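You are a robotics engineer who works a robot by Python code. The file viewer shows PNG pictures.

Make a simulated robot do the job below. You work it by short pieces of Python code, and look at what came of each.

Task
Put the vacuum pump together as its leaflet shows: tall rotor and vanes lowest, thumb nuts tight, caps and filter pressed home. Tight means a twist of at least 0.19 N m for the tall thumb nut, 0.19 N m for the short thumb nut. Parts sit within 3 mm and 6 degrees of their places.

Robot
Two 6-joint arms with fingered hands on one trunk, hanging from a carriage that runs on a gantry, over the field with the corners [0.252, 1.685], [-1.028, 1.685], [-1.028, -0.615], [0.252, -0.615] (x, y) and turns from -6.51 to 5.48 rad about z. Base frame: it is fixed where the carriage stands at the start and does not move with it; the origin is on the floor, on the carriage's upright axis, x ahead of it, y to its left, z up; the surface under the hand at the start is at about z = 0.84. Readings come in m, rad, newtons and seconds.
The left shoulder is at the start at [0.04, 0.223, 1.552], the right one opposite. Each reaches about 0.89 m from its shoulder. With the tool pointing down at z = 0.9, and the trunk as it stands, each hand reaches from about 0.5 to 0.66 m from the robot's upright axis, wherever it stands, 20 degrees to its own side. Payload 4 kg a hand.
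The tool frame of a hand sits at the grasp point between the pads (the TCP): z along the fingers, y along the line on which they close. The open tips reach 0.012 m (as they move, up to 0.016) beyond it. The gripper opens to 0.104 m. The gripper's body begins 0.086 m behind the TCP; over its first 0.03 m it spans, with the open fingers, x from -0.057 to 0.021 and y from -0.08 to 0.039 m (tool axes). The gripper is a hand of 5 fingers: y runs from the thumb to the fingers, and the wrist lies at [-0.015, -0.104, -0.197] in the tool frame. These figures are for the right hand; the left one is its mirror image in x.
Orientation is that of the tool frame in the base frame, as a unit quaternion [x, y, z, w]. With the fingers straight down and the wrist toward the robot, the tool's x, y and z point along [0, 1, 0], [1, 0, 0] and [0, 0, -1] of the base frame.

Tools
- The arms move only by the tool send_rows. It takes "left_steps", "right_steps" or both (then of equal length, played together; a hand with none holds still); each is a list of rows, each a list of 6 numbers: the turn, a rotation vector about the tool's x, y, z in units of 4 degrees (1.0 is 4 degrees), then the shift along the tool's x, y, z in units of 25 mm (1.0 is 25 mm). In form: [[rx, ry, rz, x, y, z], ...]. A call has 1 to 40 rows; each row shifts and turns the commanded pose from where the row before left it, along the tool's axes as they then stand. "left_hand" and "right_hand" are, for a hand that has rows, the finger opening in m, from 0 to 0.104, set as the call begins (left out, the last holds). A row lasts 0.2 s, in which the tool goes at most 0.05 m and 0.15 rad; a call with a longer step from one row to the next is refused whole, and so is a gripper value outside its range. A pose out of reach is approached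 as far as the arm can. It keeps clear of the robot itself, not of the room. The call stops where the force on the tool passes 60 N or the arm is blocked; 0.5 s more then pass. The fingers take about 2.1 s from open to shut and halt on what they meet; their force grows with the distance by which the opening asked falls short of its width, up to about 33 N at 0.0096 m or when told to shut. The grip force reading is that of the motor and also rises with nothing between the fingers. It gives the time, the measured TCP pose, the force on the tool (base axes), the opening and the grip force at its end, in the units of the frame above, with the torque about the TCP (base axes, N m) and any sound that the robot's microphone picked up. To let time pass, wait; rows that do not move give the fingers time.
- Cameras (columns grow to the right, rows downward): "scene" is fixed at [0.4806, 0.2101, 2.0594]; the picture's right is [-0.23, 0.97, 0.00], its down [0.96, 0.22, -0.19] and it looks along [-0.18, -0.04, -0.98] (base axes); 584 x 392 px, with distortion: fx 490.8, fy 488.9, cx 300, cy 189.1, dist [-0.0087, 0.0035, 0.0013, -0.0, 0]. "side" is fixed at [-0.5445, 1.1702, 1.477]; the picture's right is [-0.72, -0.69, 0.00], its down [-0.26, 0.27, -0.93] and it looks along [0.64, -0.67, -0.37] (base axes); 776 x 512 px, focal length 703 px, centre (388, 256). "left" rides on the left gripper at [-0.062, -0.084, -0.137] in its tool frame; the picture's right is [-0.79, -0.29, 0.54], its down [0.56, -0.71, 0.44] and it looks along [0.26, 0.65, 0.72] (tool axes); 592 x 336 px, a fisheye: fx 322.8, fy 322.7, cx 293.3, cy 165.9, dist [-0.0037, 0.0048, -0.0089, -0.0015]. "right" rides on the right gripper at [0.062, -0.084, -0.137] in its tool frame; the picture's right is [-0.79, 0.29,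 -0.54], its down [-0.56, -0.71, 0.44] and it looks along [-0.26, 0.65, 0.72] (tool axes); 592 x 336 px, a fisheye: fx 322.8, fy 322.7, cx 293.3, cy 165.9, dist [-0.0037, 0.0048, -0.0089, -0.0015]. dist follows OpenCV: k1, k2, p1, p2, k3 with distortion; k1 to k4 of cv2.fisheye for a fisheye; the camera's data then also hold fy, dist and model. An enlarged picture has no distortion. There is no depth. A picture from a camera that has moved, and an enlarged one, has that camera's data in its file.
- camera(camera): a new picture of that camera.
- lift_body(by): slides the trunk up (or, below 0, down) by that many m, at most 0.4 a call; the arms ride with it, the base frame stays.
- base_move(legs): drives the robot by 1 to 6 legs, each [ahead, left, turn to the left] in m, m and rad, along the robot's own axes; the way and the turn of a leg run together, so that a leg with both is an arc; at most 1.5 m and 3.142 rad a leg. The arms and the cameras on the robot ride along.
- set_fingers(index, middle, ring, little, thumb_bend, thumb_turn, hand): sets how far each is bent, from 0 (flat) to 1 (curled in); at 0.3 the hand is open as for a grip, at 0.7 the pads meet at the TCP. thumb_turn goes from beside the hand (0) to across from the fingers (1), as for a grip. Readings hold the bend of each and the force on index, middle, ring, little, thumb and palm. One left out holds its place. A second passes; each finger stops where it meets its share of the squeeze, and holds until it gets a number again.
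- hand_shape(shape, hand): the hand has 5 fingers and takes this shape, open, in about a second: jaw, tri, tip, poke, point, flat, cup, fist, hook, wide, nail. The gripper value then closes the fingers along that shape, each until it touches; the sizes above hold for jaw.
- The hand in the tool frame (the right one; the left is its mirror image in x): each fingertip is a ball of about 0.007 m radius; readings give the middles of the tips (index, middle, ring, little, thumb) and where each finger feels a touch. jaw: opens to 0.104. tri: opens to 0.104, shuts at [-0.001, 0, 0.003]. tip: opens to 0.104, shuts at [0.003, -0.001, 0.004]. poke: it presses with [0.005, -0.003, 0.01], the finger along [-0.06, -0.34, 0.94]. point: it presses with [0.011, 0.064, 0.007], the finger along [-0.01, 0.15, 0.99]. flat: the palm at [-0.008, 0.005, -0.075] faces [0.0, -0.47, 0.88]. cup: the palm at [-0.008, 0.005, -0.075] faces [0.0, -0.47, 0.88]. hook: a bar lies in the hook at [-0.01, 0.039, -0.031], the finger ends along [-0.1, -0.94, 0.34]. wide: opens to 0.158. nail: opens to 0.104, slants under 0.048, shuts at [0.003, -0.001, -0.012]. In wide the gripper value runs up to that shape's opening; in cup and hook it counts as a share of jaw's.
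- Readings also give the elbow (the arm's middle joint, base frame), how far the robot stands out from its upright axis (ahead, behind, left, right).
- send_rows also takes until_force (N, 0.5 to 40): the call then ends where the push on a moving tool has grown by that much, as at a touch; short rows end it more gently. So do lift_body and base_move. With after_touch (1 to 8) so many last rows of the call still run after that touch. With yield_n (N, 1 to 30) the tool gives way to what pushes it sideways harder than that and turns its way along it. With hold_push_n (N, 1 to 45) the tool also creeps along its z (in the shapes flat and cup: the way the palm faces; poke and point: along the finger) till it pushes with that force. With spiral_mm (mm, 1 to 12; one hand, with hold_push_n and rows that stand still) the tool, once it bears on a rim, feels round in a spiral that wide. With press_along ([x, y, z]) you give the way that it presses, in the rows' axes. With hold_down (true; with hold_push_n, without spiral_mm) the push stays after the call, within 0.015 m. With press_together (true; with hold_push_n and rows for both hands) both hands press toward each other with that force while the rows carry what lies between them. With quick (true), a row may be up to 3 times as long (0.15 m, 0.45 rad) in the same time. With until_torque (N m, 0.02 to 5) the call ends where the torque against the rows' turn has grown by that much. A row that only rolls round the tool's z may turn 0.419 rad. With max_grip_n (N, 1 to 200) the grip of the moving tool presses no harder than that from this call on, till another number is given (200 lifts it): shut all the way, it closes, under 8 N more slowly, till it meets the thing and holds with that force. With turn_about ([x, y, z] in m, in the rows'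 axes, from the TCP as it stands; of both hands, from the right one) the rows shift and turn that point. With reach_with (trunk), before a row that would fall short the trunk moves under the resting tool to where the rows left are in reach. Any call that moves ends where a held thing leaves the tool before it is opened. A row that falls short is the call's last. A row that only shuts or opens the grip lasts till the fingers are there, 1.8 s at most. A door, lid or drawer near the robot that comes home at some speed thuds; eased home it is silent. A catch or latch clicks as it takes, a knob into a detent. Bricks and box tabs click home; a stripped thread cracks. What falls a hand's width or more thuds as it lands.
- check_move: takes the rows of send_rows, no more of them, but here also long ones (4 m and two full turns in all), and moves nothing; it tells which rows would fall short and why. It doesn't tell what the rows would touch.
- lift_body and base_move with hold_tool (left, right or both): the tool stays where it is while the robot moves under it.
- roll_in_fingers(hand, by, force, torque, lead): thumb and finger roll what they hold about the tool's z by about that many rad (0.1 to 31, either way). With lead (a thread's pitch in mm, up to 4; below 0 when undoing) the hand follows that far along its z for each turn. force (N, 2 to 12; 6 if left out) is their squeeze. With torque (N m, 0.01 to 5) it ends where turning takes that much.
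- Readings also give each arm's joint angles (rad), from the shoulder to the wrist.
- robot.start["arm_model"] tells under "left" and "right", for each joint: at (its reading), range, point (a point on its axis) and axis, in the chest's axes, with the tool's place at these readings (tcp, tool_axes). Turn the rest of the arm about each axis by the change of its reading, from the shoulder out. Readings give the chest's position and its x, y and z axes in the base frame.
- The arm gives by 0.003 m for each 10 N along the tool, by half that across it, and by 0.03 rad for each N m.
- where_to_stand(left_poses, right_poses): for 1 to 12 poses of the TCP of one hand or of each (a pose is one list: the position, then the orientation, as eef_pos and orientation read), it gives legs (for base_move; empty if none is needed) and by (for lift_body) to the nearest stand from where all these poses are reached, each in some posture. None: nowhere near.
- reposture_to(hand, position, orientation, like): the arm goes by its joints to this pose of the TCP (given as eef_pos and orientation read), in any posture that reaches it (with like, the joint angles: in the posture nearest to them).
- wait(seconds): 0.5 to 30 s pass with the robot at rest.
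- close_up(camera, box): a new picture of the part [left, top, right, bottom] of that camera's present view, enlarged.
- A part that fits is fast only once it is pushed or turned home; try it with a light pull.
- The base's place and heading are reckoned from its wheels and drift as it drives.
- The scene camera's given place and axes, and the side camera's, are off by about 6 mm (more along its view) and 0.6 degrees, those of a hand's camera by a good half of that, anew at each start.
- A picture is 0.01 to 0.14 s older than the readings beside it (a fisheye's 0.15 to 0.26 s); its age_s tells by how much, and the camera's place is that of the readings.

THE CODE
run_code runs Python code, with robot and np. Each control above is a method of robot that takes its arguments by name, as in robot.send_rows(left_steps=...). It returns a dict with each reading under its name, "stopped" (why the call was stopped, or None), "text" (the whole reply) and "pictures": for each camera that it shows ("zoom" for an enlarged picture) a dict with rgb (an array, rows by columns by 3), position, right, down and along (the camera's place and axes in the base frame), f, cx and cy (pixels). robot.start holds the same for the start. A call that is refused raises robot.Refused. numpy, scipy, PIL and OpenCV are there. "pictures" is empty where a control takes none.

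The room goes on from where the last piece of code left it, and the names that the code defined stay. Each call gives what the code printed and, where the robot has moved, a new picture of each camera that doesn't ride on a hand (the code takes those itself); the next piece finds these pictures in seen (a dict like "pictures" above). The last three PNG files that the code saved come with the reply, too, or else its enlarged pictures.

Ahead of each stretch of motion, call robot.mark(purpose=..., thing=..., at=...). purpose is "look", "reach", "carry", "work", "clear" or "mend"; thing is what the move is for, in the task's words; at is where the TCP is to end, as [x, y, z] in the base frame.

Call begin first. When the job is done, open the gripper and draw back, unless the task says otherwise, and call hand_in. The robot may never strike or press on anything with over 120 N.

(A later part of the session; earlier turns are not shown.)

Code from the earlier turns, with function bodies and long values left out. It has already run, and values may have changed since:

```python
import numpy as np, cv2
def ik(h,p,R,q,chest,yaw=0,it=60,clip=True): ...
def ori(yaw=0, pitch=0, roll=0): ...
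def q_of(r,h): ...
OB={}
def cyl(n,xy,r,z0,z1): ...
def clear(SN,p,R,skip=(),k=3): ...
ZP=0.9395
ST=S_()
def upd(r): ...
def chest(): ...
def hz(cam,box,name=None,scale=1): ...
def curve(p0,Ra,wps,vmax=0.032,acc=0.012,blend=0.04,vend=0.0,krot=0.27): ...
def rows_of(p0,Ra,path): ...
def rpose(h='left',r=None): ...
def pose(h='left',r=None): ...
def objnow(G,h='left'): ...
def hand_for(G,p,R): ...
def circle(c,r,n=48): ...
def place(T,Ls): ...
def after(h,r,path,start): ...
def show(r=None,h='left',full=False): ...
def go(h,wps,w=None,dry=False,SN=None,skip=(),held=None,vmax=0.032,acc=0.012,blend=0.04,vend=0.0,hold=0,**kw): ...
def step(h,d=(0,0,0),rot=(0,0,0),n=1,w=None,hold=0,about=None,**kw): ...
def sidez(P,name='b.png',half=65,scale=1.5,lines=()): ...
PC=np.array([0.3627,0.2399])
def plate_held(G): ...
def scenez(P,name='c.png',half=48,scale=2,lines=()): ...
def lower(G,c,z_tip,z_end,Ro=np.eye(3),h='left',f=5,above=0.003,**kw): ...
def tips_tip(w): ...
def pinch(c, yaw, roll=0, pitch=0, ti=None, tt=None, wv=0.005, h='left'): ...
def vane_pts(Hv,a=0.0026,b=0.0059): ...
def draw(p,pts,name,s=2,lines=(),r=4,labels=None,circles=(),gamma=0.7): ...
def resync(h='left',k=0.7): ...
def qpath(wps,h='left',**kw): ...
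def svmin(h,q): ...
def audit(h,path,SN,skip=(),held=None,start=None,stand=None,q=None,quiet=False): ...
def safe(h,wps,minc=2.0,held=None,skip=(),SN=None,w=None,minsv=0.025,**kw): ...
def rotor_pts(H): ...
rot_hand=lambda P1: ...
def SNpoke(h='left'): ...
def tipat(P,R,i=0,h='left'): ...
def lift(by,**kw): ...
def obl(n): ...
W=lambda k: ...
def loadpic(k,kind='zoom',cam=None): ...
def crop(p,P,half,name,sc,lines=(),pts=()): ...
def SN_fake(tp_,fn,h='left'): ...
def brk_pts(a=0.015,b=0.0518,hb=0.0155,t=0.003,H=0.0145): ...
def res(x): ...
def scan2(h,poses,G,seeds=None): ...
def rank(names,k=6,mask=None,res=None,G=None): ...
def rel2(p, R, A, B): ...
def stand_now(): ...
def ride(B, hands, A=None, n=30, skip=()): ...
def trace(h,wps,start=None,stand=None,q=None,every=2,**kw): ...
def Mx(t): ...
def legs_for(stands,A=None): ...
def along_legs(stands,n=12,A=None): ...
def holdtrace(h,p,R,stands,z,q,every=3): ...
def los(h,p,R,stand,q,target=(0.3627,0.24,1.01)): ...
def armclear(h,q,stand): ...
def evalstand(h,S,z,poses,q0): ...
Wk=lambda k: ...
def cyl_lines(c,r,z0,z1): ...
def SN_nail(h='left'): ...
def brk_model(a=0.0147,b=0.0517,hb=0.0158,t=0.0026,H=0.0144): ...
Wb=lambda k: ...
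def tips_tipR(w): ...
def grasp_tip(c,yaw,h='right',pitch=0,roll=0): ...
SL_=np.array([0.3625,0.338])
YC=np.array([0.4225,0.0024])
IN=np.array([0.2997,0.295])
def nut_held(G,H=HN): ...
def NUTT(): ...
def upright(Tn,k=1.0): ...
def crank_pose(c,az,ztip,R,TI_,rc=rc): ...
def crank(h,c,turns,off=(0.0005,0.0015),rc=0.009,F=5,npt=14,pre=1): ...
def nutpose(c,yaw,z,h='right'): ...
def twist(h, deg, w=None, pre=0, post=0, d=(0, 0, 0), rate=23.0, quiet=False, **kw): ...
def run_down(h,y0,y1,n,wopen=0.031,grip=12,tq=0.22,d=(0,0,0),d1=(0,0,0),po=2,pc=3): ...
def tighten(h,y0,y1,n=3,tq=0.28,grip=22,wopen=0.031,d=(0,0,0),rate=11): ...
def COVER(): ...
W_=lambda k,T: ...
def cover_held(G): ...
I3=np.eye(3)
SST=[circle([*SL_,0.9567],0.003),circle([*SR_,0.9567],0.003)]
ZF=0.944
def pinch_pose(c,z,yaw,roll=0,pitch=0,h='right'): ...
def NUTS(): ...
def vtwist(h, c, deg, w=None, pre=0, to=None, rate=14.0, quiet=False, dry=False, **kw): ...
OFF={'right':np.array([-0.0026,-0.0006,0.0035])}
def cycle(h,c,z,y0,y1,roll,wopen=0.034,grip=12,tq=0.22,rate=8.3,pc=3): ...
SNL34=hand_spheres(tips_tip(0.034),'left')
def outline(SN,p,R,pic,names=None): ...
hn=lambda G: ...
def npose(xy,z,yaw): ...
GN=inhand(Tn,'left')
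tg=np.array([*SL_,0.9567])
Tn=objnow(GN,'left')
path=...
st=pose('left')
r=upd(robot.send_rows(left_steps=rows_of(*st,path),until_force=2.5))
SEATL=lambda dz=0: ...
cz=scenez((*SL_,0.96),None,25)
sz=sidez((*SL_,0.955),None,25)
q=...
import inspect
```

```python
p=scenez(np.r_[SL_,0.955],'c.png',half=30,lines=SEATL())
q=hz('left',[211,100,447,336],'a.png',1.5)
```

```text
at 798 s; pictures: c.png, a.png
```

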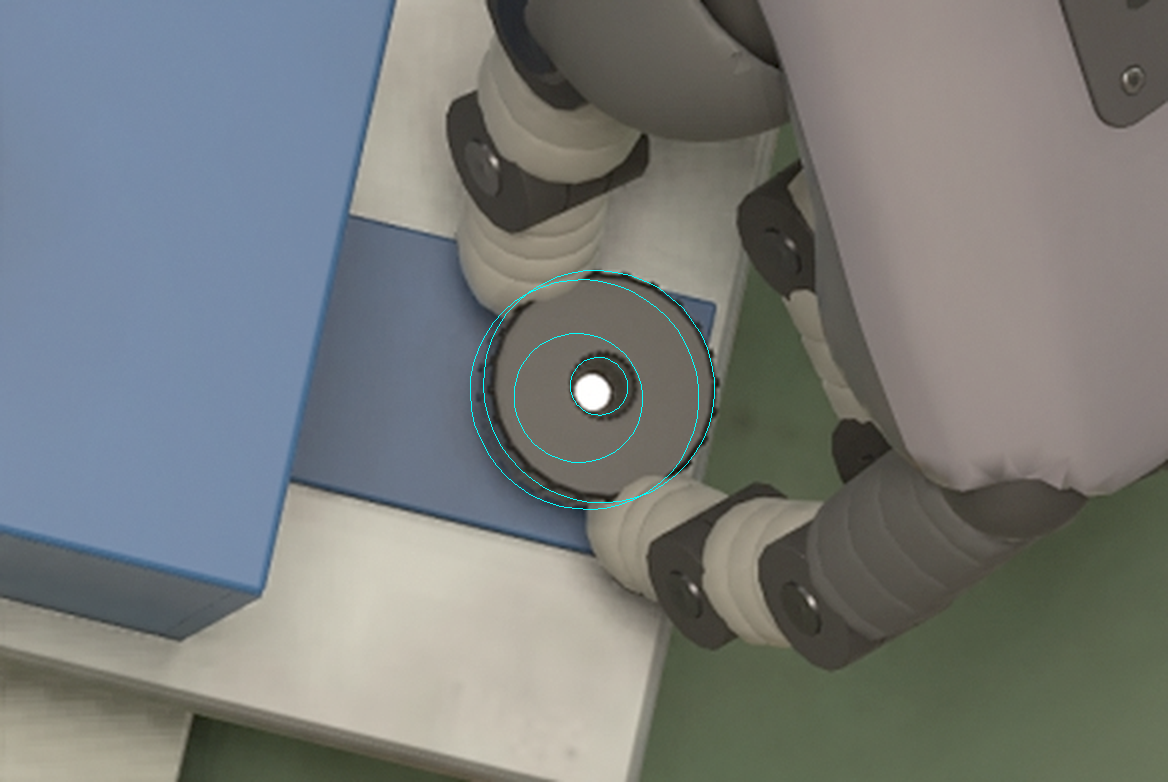

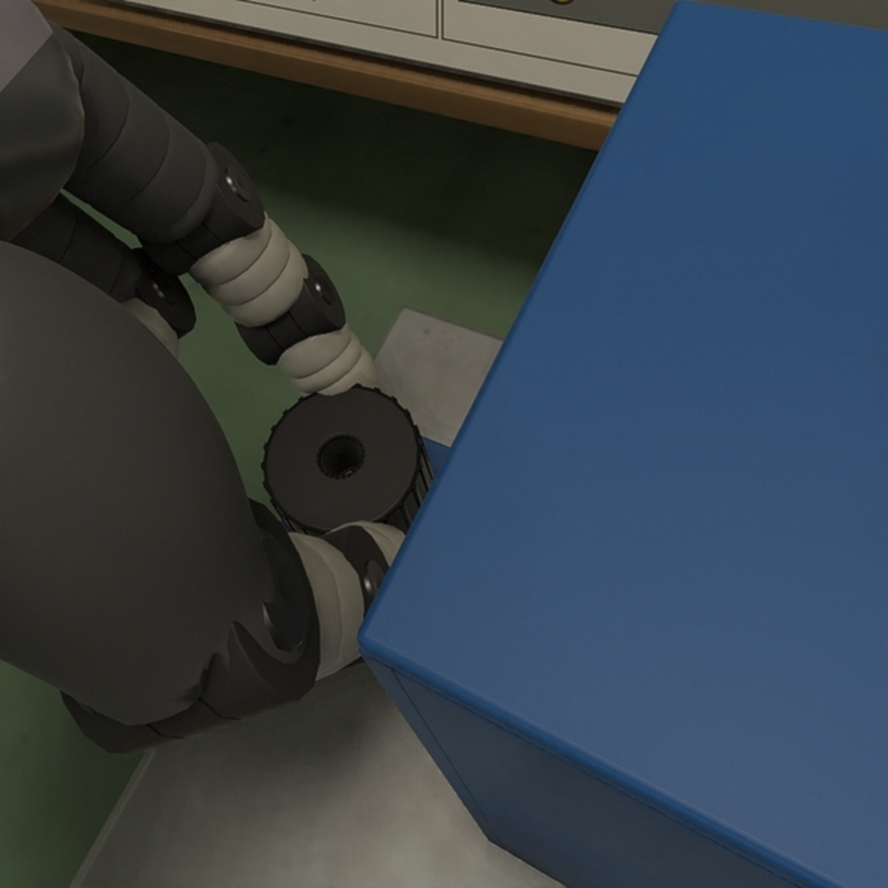

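```python
OFF['left']=np.array([-0.0005,-0.0006,0.0005])
p0,Ra=pose('left')
pe,_=pinch_pose(SL_,0.9617,-32,-20,h='left')
robot.mark(purpose='work',thing='short thumb nut',at=[float(x) for x in np.round(pe,4)])
r=vtwist('left',SL_,80,pre=1,to=(p0-[0,0,0.0006],Ra),rate=8,until_torque=0.22)
p=scenez(np.r_[SL_,0.955],'c.png',half=30,lines=SEATL())
print(r['left_joints'] if 'left_joints' in r else [k for k in r.keys()])
```

```text
t 800.9 yaw -31.9 F [-3.3 -0.5  1.9] Mz 0.01 (0.014) w 0.0199 ff [8.7, 0.0, 0.0, 0.0, 11.0, 0.0] d [-1.   1.1  0.2]  {}
['stopped', 'text', 't', 'left_eef_pos', 'left_orientation', 'left_wrist_force', 'left_moment', 'left_width', 'left_finger_force', 'left_shape', 'left_bend', 'left_finger forces', 'left_fingertips', 'left_touch', 'left_joint angles', 'left_elbow', 'right_eef_pos', 'right_orientation', 'right_wrist_force', 'right_moment', 'right_width', 'right_finger_force', 'right_shape', 'right_bend', 'right_finger forces', 'right_fingertips', 'right_joint angles', 'right_elbow', "left joints allow a turn about the tool's z of", 'trunk travel left (down, up)', 'robot x, y, heading', 'stands out', 'chest position', 'chest axes', 'pictures']
at 801 s; pictures: scene, side, c.png
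```

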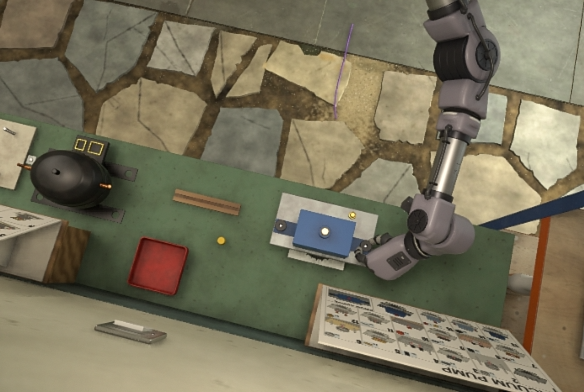

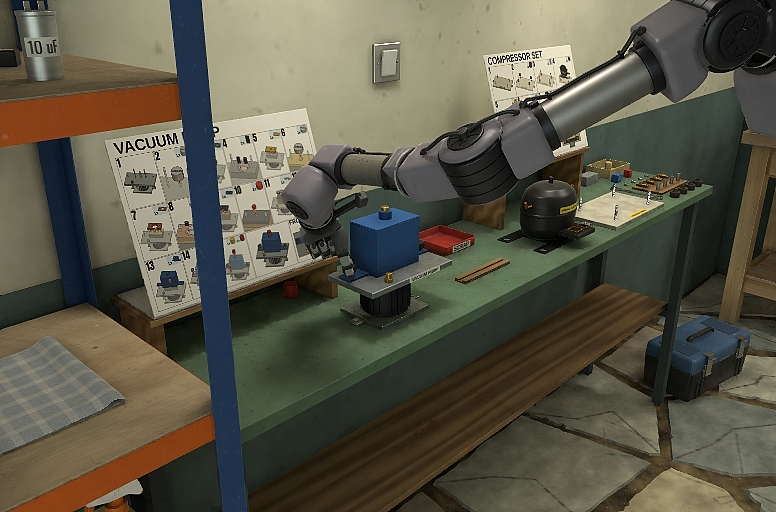

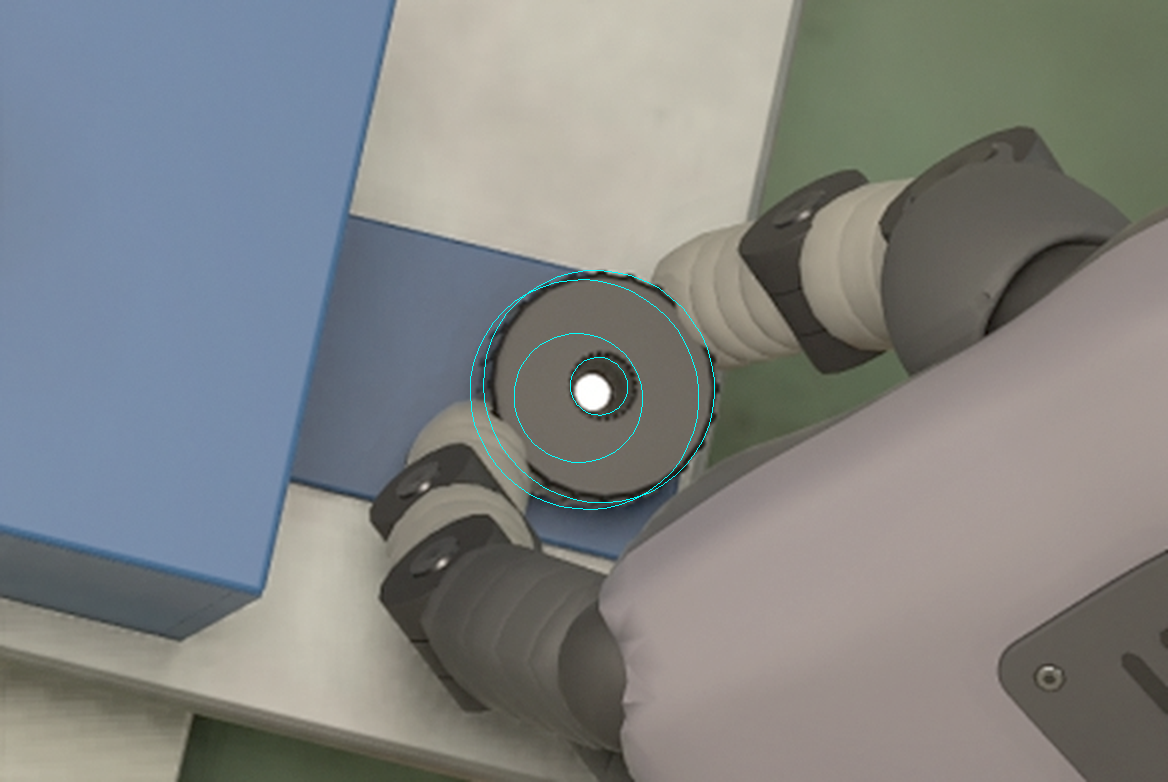

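```python
pe,_=pinch_pose(SL_,0.9600,-33,-20,h='left')
robot.mark(purpose='work',thing='short thumb nut',at=[float(x) for x in np.round(pe,4)])
for z in (0.9608,0.9606):
    r=cycle('left',SL_,z,55,-33,-20)
    if r['stopped']: break
p=scenez(np.r_[SL_,0.955],'c.png',half=30,lines=SEATL())
q=sidez(np.r_[SL_,0.955],'b.png',half=35)
```

```text
free err [ 0.2  0.3 -1.3] t 808.9 yaw -33.1 F [ 1.1 -1.4  0.4] Mz 0.03 (0.022) w 0.0192 ff [11.5, 0.0, 0.0, 0.0, 10.3, 0.0] d [ 0.3 -0.7 -0.9]  {}
   free err [-0.6 -0.9 -0.1] t 816.9 yaw -33.2 F [ 0.2 -1.   1.2] Mz 0.02 (0.016) w 0.0187 ff [11.7, 0.0, 0.0, 0.0, 10.4, 0.0] d [-0.3 -1.5 -1.4]  {}
at 817 s; pictures: scene, side, c.png, b.png
```

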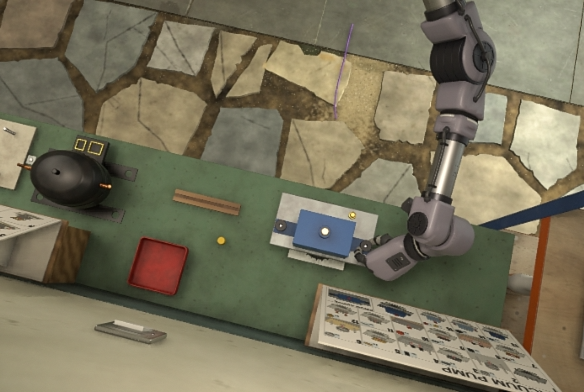

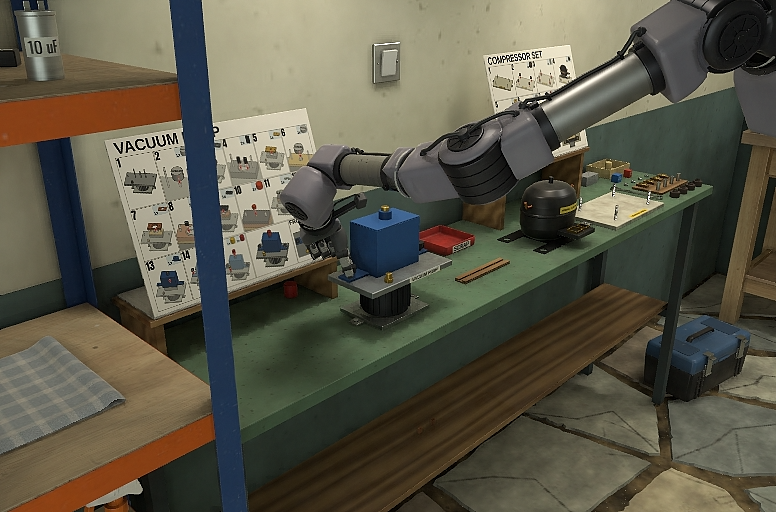

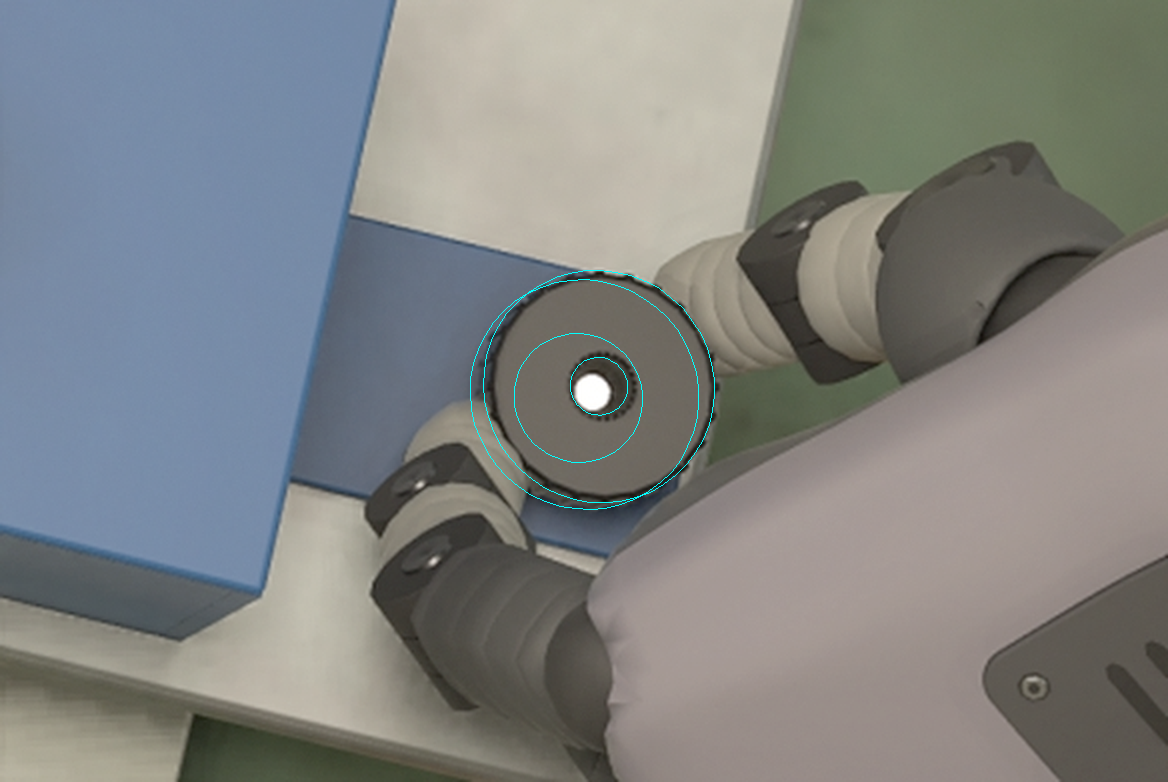

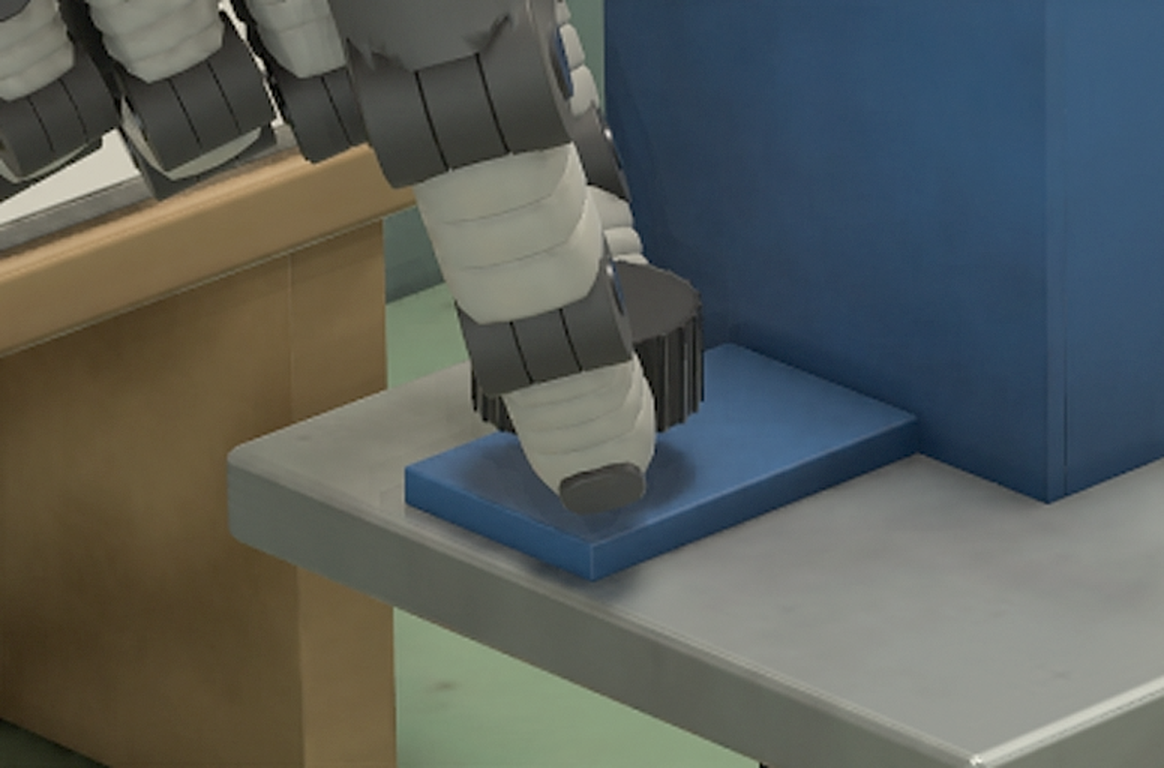

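```python
for z in (0.9604,0.9602,0.9600,0.9598,0.9596,0.9594):
    r=cycle('left',SL_,z,55,-33,-20)
    if r['stopped']: break
q=sidez(np.r_[SL_,0.955],'b.png',half=35)
```

```text
free err [-0.1 -0.6 -1.6] t 824.8 yaw -32.8 F [-2.1 -1.6  1.5] Mz 0.05 (0.051) w 0.0185 ff [11.2, 0.0, 0.0, 0.0, 11.7, 0.0] d [ 0.8 -0.8 -2.1]  {}
   free err [ 0.4 -1.1 -2.7] t 833.0 yaw -32.8 F [-3.5 -1.7  0.8] Mz 0.02 (0.025) w 0.0181 ff [10.0, 0.0, 0.1, 0.1, 12.0, 0.0] d [-0.5 -0.9 -1.1]  {}
   free err [-0.  -1.1 -1.9] t 841.2 yaw -33.1 F [-3.  -2.   0.7] Mz 0.01 (0.012) w 0.0207 ff [9.8, 0.0, 0.0, 0.0, 11.3, 0.1] d [-1.  -1.3 -2.3]  {}
   free err [ 2.  -1.4 -0.4] t 849.2 yaw -33.1 F [-4.5 -1.8  1.9] Mz 0.01 (0.017) w 0.0216 ff [9.6, 0.0, 0.0, 0.1, 11.9, 0.1] d [-0.9 -2.6 -1.1]  {}
   free err [ 0.3 -1.2 -0.6] t 857.5 yaw -33.2 F [-2.7 -1.3  1.7] Mz 0.01 (0.014) w 0.0208 ff [9.4, 0.1, 0.0, 0.0, 12.0, 0.0] d [-0.8 -0.4 -2. ]  {}
   free err [ 1.3 -0.3 -1.7] t 865.9 yaw -33.2 F [-2.5 -2.   0.4] Mz 0.00 (0.001) w 0.0194 ff [10.9, 0.0, 0.0, 0.1, 11.5, 0.0] d [-1.8 -1.6 -1.5]  {}
at 866 s; pictures: scene, side, b.png
```

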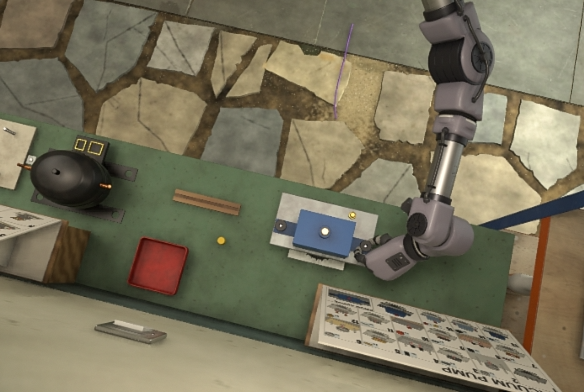

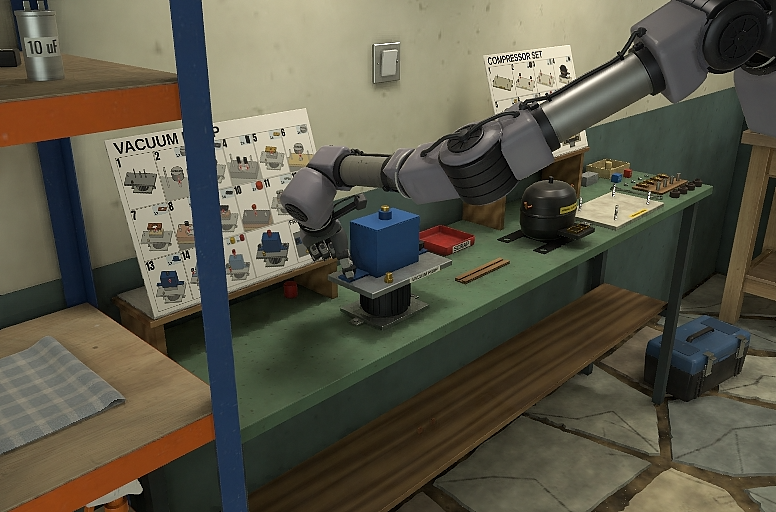

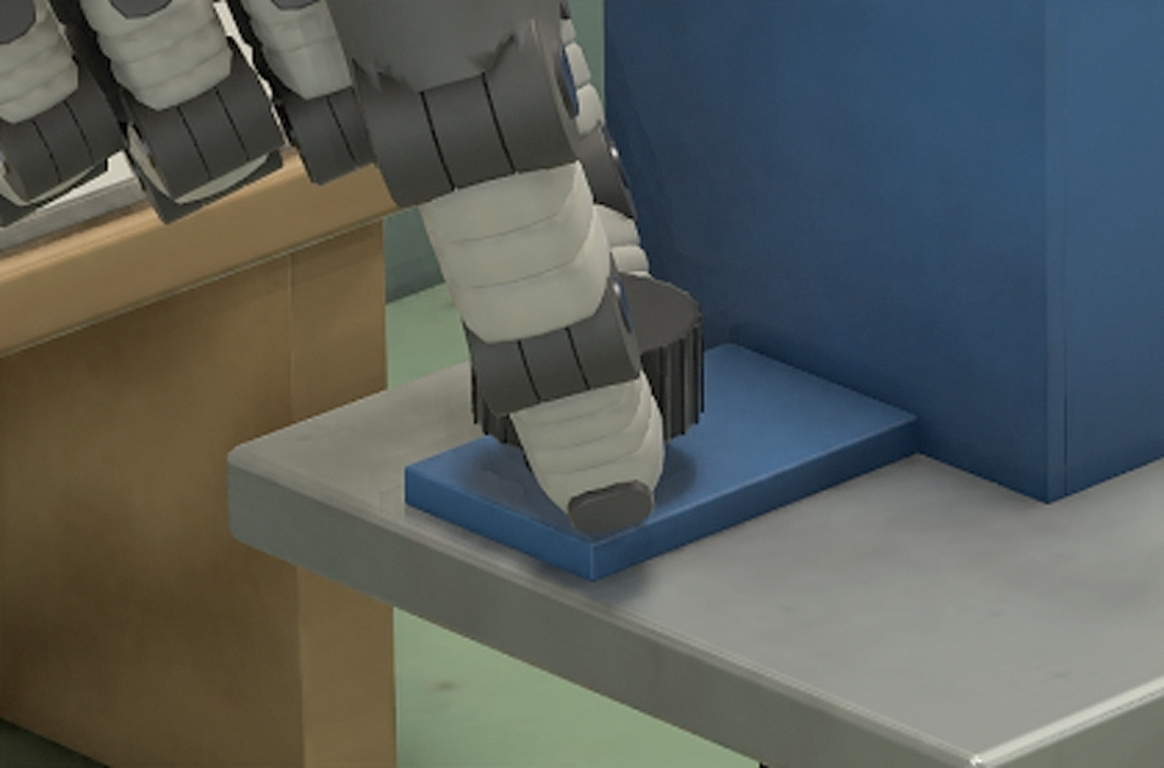

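```python
print(rpose('left')[0], pose('left')[0])
for z in (0.9594,0.9593,0.9592,0.9591,0.9590,0.9590):
    r=cycle('left',SL_,z,55,-33,-20)
    print('      z read',np.round(rpose('left')[0][2],4))
    if r['stopped']: break
q=sidez(np.r_[SL_,0.955],'b.png',half=35)
```

```text
[0.3641 0.3394 0.9602] [0.3665 0.3408 0.9608]
   free err [-0.  -1.1 -0.8] t 873.7 yaw -33.1 F [-3.4 -0.7  2. ] Mz 0.02 (0.028) w 0.0202 ff [9.8, 0.0, 0.0, 0.0, 11.9, 0.1] d [-1.1 -0.3 -1.9]  {}
      z read 0.9598
   free err [ 1.  -1.5 -2.8] t 881.9 yaw -33.1 F [-1.7 -3.4  2.2] Mz 0.00 (-0.006) w 0.0159 ff [10.9, 0.0, 0.0, 0.1, 11.6, 0.0] d [-1.2 -2.1 -3.3]  {}
      z read 0.9583
   free err [ 0.2 -1.1 -0.8] t 890.1 yaw -33.1 F [-2.2 -1.3 -0.7] Mz 0.04 (0.042) w 0.0199 ff [10.6, 0.1, 0.0, 0.1, 11.9, 0.0] d [-1.6 -1.3 -2.1]  {}
      z read 0.9594
   free err [ 1.5 -2.1 -2.3] t 897.9 yaw -33.1 F [-5.1 -0.2  1.2] Mz 0.00 (0.015) w 0.0197 ff [9.0, 0.0, 0.0, 0.0, 13.1, 0.0] d [-1.7 -0.5 -3.4]  {}
      z read 0.958
   free err [ 0.2 -1.4 -0.8] t 906.6 yaw -32.9 F [-3.5  0.7  2. ] Mz 0.01 (0.023) w 0.019 ff [10.3, 0.0, 0.1, 0.0, 12.9, 0.0] d [-1.5  0.6 -1.4]  {}
      z read 0.9599
   free err [ 0.6 -0.1 -1.6] t 914.2 yaw -32.9 F [-1.5 -2.5  0.1] Mz 0.03 (0.026) w 0.0177 ff [11.4, 0.0, 0.1, 0.0, 11.2, 0.0] d [ 0.2 -0.8 -2.3]  {}
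      z read 0.959
at 914 s; pictures: scene, side, b.png
```

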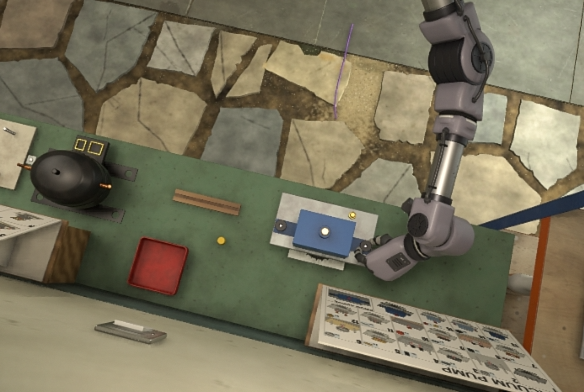

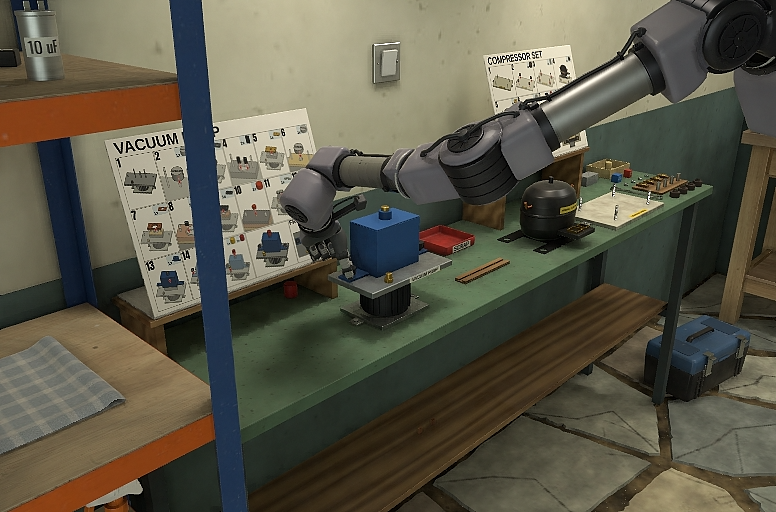

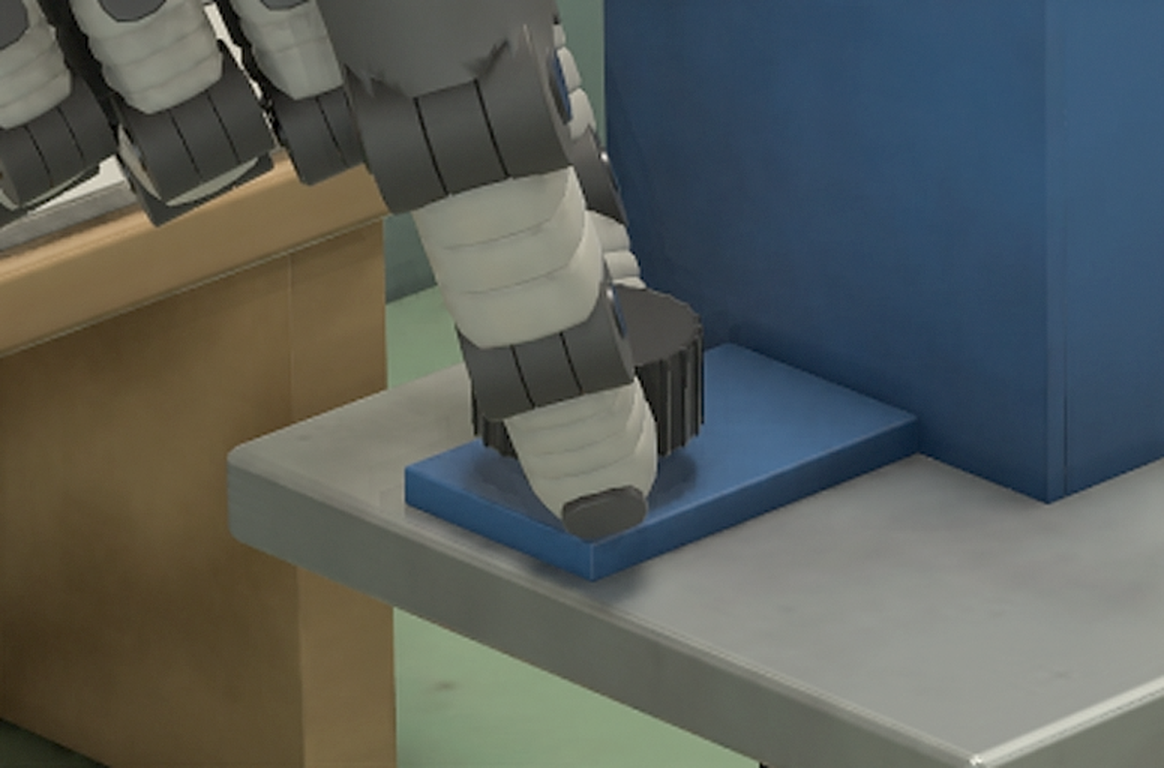

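```python
for z in (0.9593,)*6:
    r=cycle('left',SL_,z,55,-33,-20)
    print('      z read',np.round(rpose('left')[0][2],4))
    if r['stopped'] or r['left_moment'][2]>0.09: break
q=sidez(np.r_[SL_,0.955],'b.png',half=35)
```

```text
free err [ 1.2 -1.9 -2.7] t 922.4 yaw -32.9 F [-1.8 -2.6  2.1] Mz 0.02 (0.017) w 0.0187 ff [11.6, 0.0, 0.0, 0.0, 12.0, 0.1] d [ 0.3 -1.1 -2.9]  {}
      z read 0.9587
   free err [ 1.1 -0.9 -1.1] t 930.8 yaw -32.7 F [-2.3 -1.4 -0.4] Mz 0.14 (0.142) w 0.0214 ff [9.8, 0.0, 0.0, 0.0, 13.0, 0.0] d [ 0.  -1.4 -2.2]  {}
      z read 0.9594
at 931 s; pictures: scene, side, b.png
```

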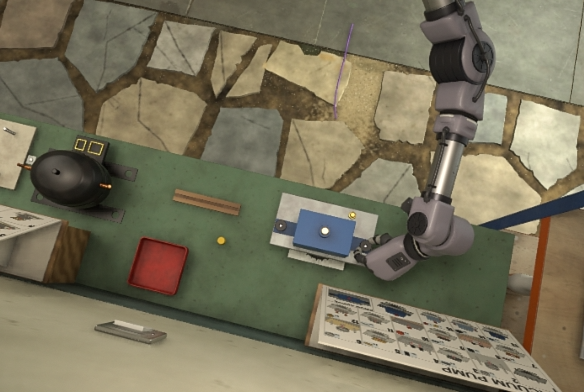

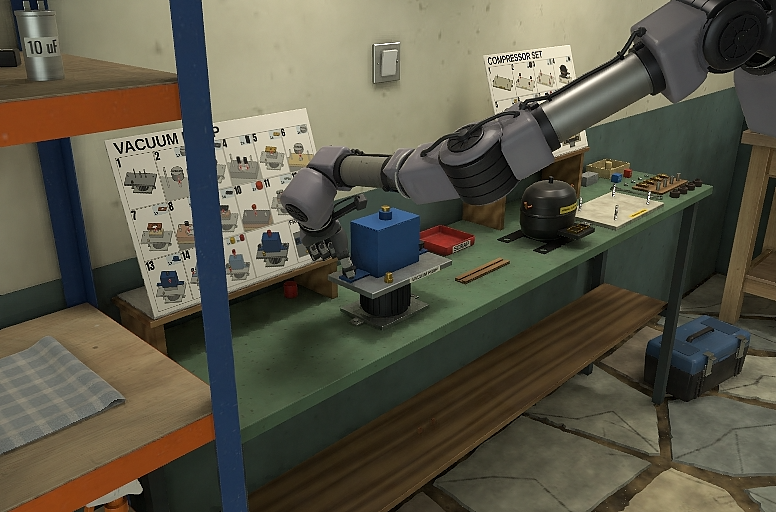

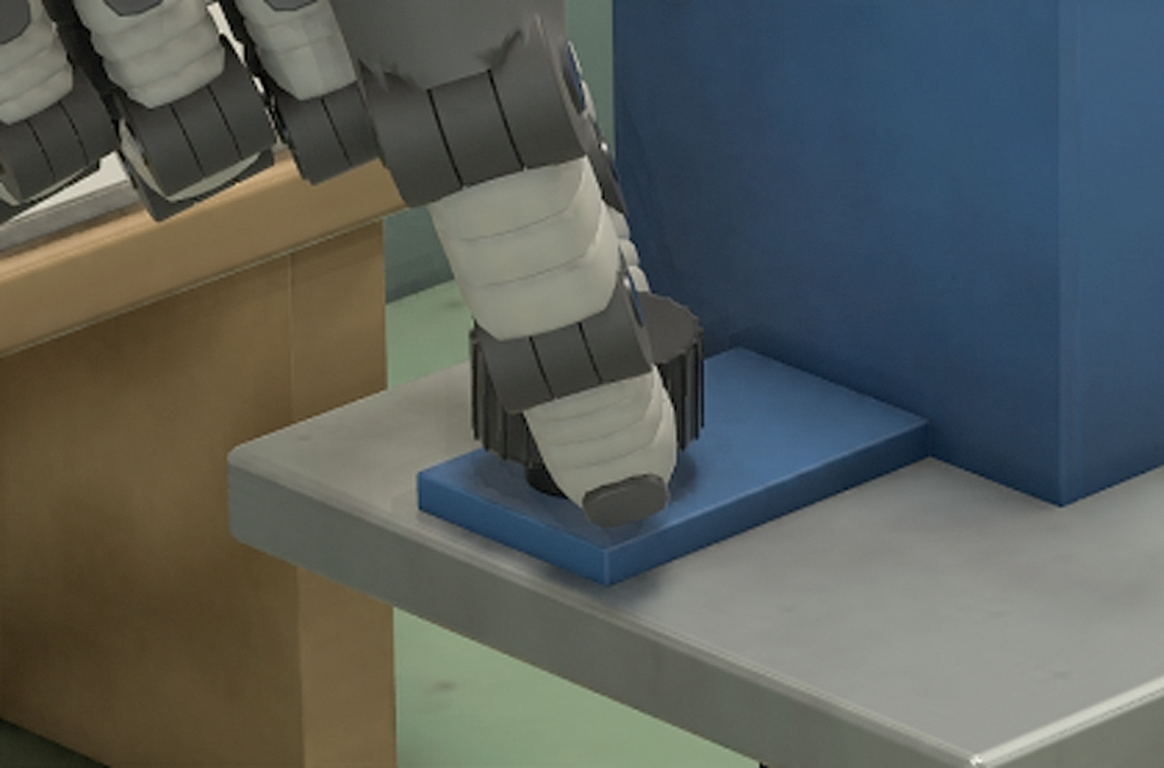

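```python
p=scenez(np.r_[PC,0.98],'c.png',half=75,lines=COVER() if callable(COVER) else ())
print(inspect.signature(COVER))
```

```text
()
at 931 s; pictures: c.png
```

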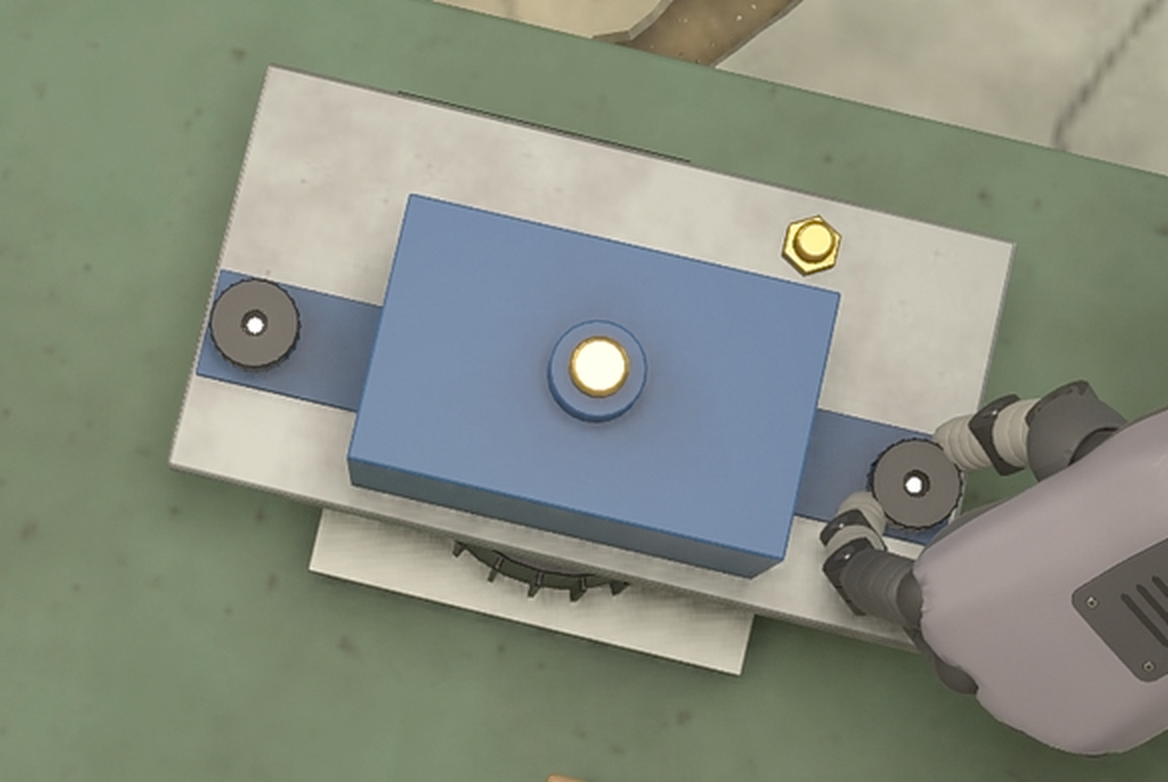

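```python
r=cycle('left',SL_,0.9593,55,-33,-20,grip=22,tq=0.29,rate=6,pc=4)
print(r['text'][:900])
q=sidez(np.r_[SL_,0.955],'b.png',half=35)
```

```text
free err [ 1.  -0.8 -2.8] t 941.0 yaw 2.7 F [-3.4 -2.   1.5] Mz 0.31 (0.323) w 0.0198 ff [18.7, 0.1, 0.1, 0.1, 22.3, 0.1] d [-0.5 -0.7 -2.4] stopped in row 14 (left hand): the torque grew by the amount asked; the commanded pose is now the measured one {}
t: 941.0
left_eef_pos: [0.363, 0.3417, 0.9585]
left_orientation: [0.679, 0.713, -0.124, 0.124]
left_wrist_force: [-3.4, -2.0, 1.5]
left_moment: [-0.03, 0.1, 0.31]
left_width: 0.0198
left_finger_force: 22.1
left_shape: tip
left_bend: [0.66, 1.0, 1.0, 1.0, 0.62, 1.0]
left_finger forces: [18.7, 0.1, 0.1, 0.1, 22.3, 0.1]
left_fingertips: [[-0.0068, 0.0138, 0.0033], [0.0095, -0.0019, -0.0588], [0.0265, -0.0044, -0.0651], [0.0429, -0.0061, -0.0715], [-0.0002, -0.0181, 0.0037]]
left_touch: [[-0.0069, 0.0097, 0.0032], -, -, -, [0.0002, -0.0133, 0.0026]]
left_joint angles: [-0.276, 1.061, 0.0, 1.457, 1.023, -0.525, 0.648]
left_elbow: [-0.0428, 0.4556, 1.2479]
right_eef_pos: [-0.2127, -0.4543, 1.022]
right_orientation: [0.986, 0.17, 0.0, 0.001]
right_wrist_force: [-0.5, 0.1, 0.8]
right_moment: [-0.03, 0.01, 0.02]
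right_width: 0.0376
right_finger_force: 0.1
right_shape: tip
right_bend: [0.56, 0.93,
at 941 s; pictures: scene, side, b.png
```

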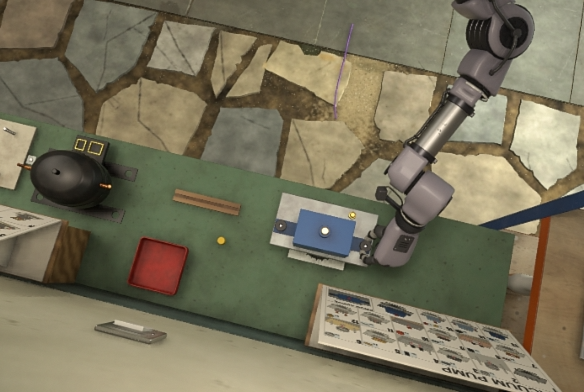

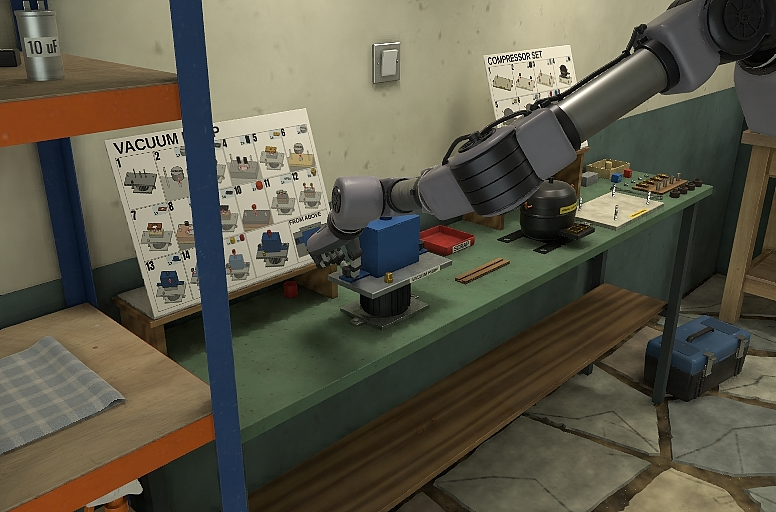

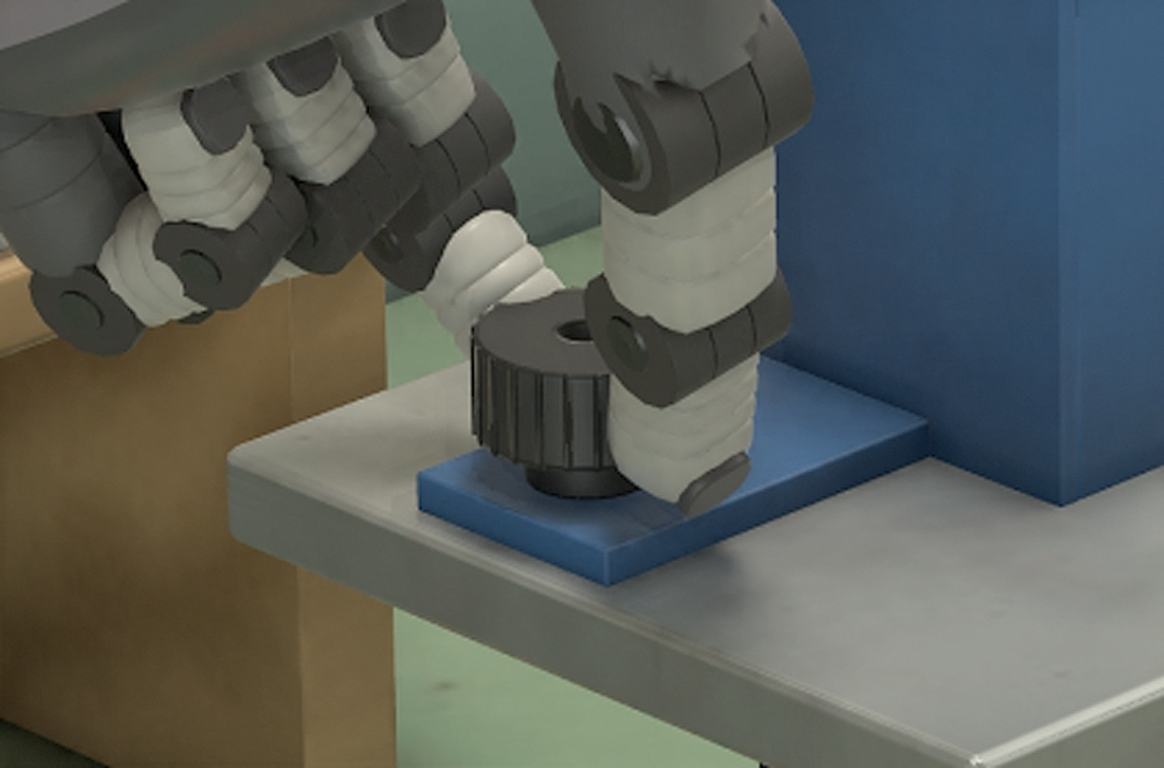

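```python
cyl('nutSL',SL_,0.0135,ZF,0.962)
p=scenez(np.r_[YC,0.85],'c.png',half=25,lines=[circle(np.r_[YC,0.8555],0.00925)] if False else ())
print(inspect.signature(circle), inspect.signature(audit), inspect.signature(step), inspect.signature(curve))
print(list(OB.keys()))
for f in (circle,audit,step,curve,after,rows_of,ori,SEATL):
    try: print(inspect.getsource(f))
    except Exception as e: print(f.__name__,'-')
```

```text
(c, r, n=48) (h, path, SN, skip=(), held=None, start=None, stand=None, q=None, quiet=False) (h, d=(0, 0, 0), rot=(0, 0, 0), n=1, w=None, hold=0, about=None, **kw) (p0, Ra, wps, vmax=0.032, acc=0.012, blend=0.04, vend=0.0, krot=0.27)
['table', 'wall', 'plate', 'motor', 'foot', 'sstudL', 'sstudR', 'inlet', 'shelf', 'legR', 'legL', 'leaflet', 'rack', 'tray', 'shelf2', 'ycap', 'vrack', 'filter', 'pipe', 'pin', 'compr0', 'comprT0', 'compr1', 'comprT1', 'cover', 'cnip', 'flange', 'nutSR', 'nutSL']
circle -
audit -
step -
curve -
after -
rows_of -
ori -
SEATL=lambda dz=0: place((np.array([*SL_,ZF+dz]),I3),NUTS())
at 941 s; pictures: c.png
```

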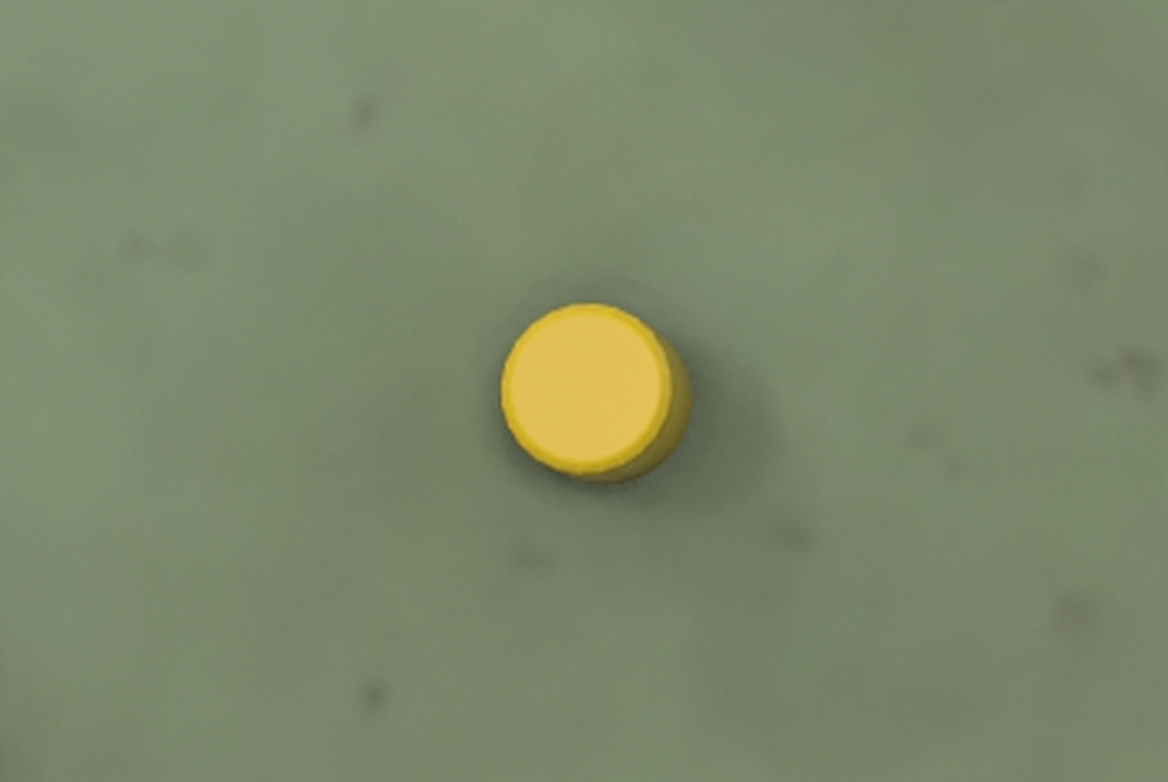

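```python
p=scenez(np.r_[YC,0.85],'c.png',half=25,lines=[circle(np.r_[YC,0.8555],0.00925),circle(np.r_[YC,0.840],0.00925)])
q=hz('side',[195,200,325,290],'b.png',1.5)
p2=scenez(np.r_[IN,0.95],'a.png',half=25,lines=[circle(np.r_[IN,0.9577],0.0055),circle(np.r_[IN,ZP],0.009)])
```

```text
at 941 s; pictures: c.png, b.png, a.png
```

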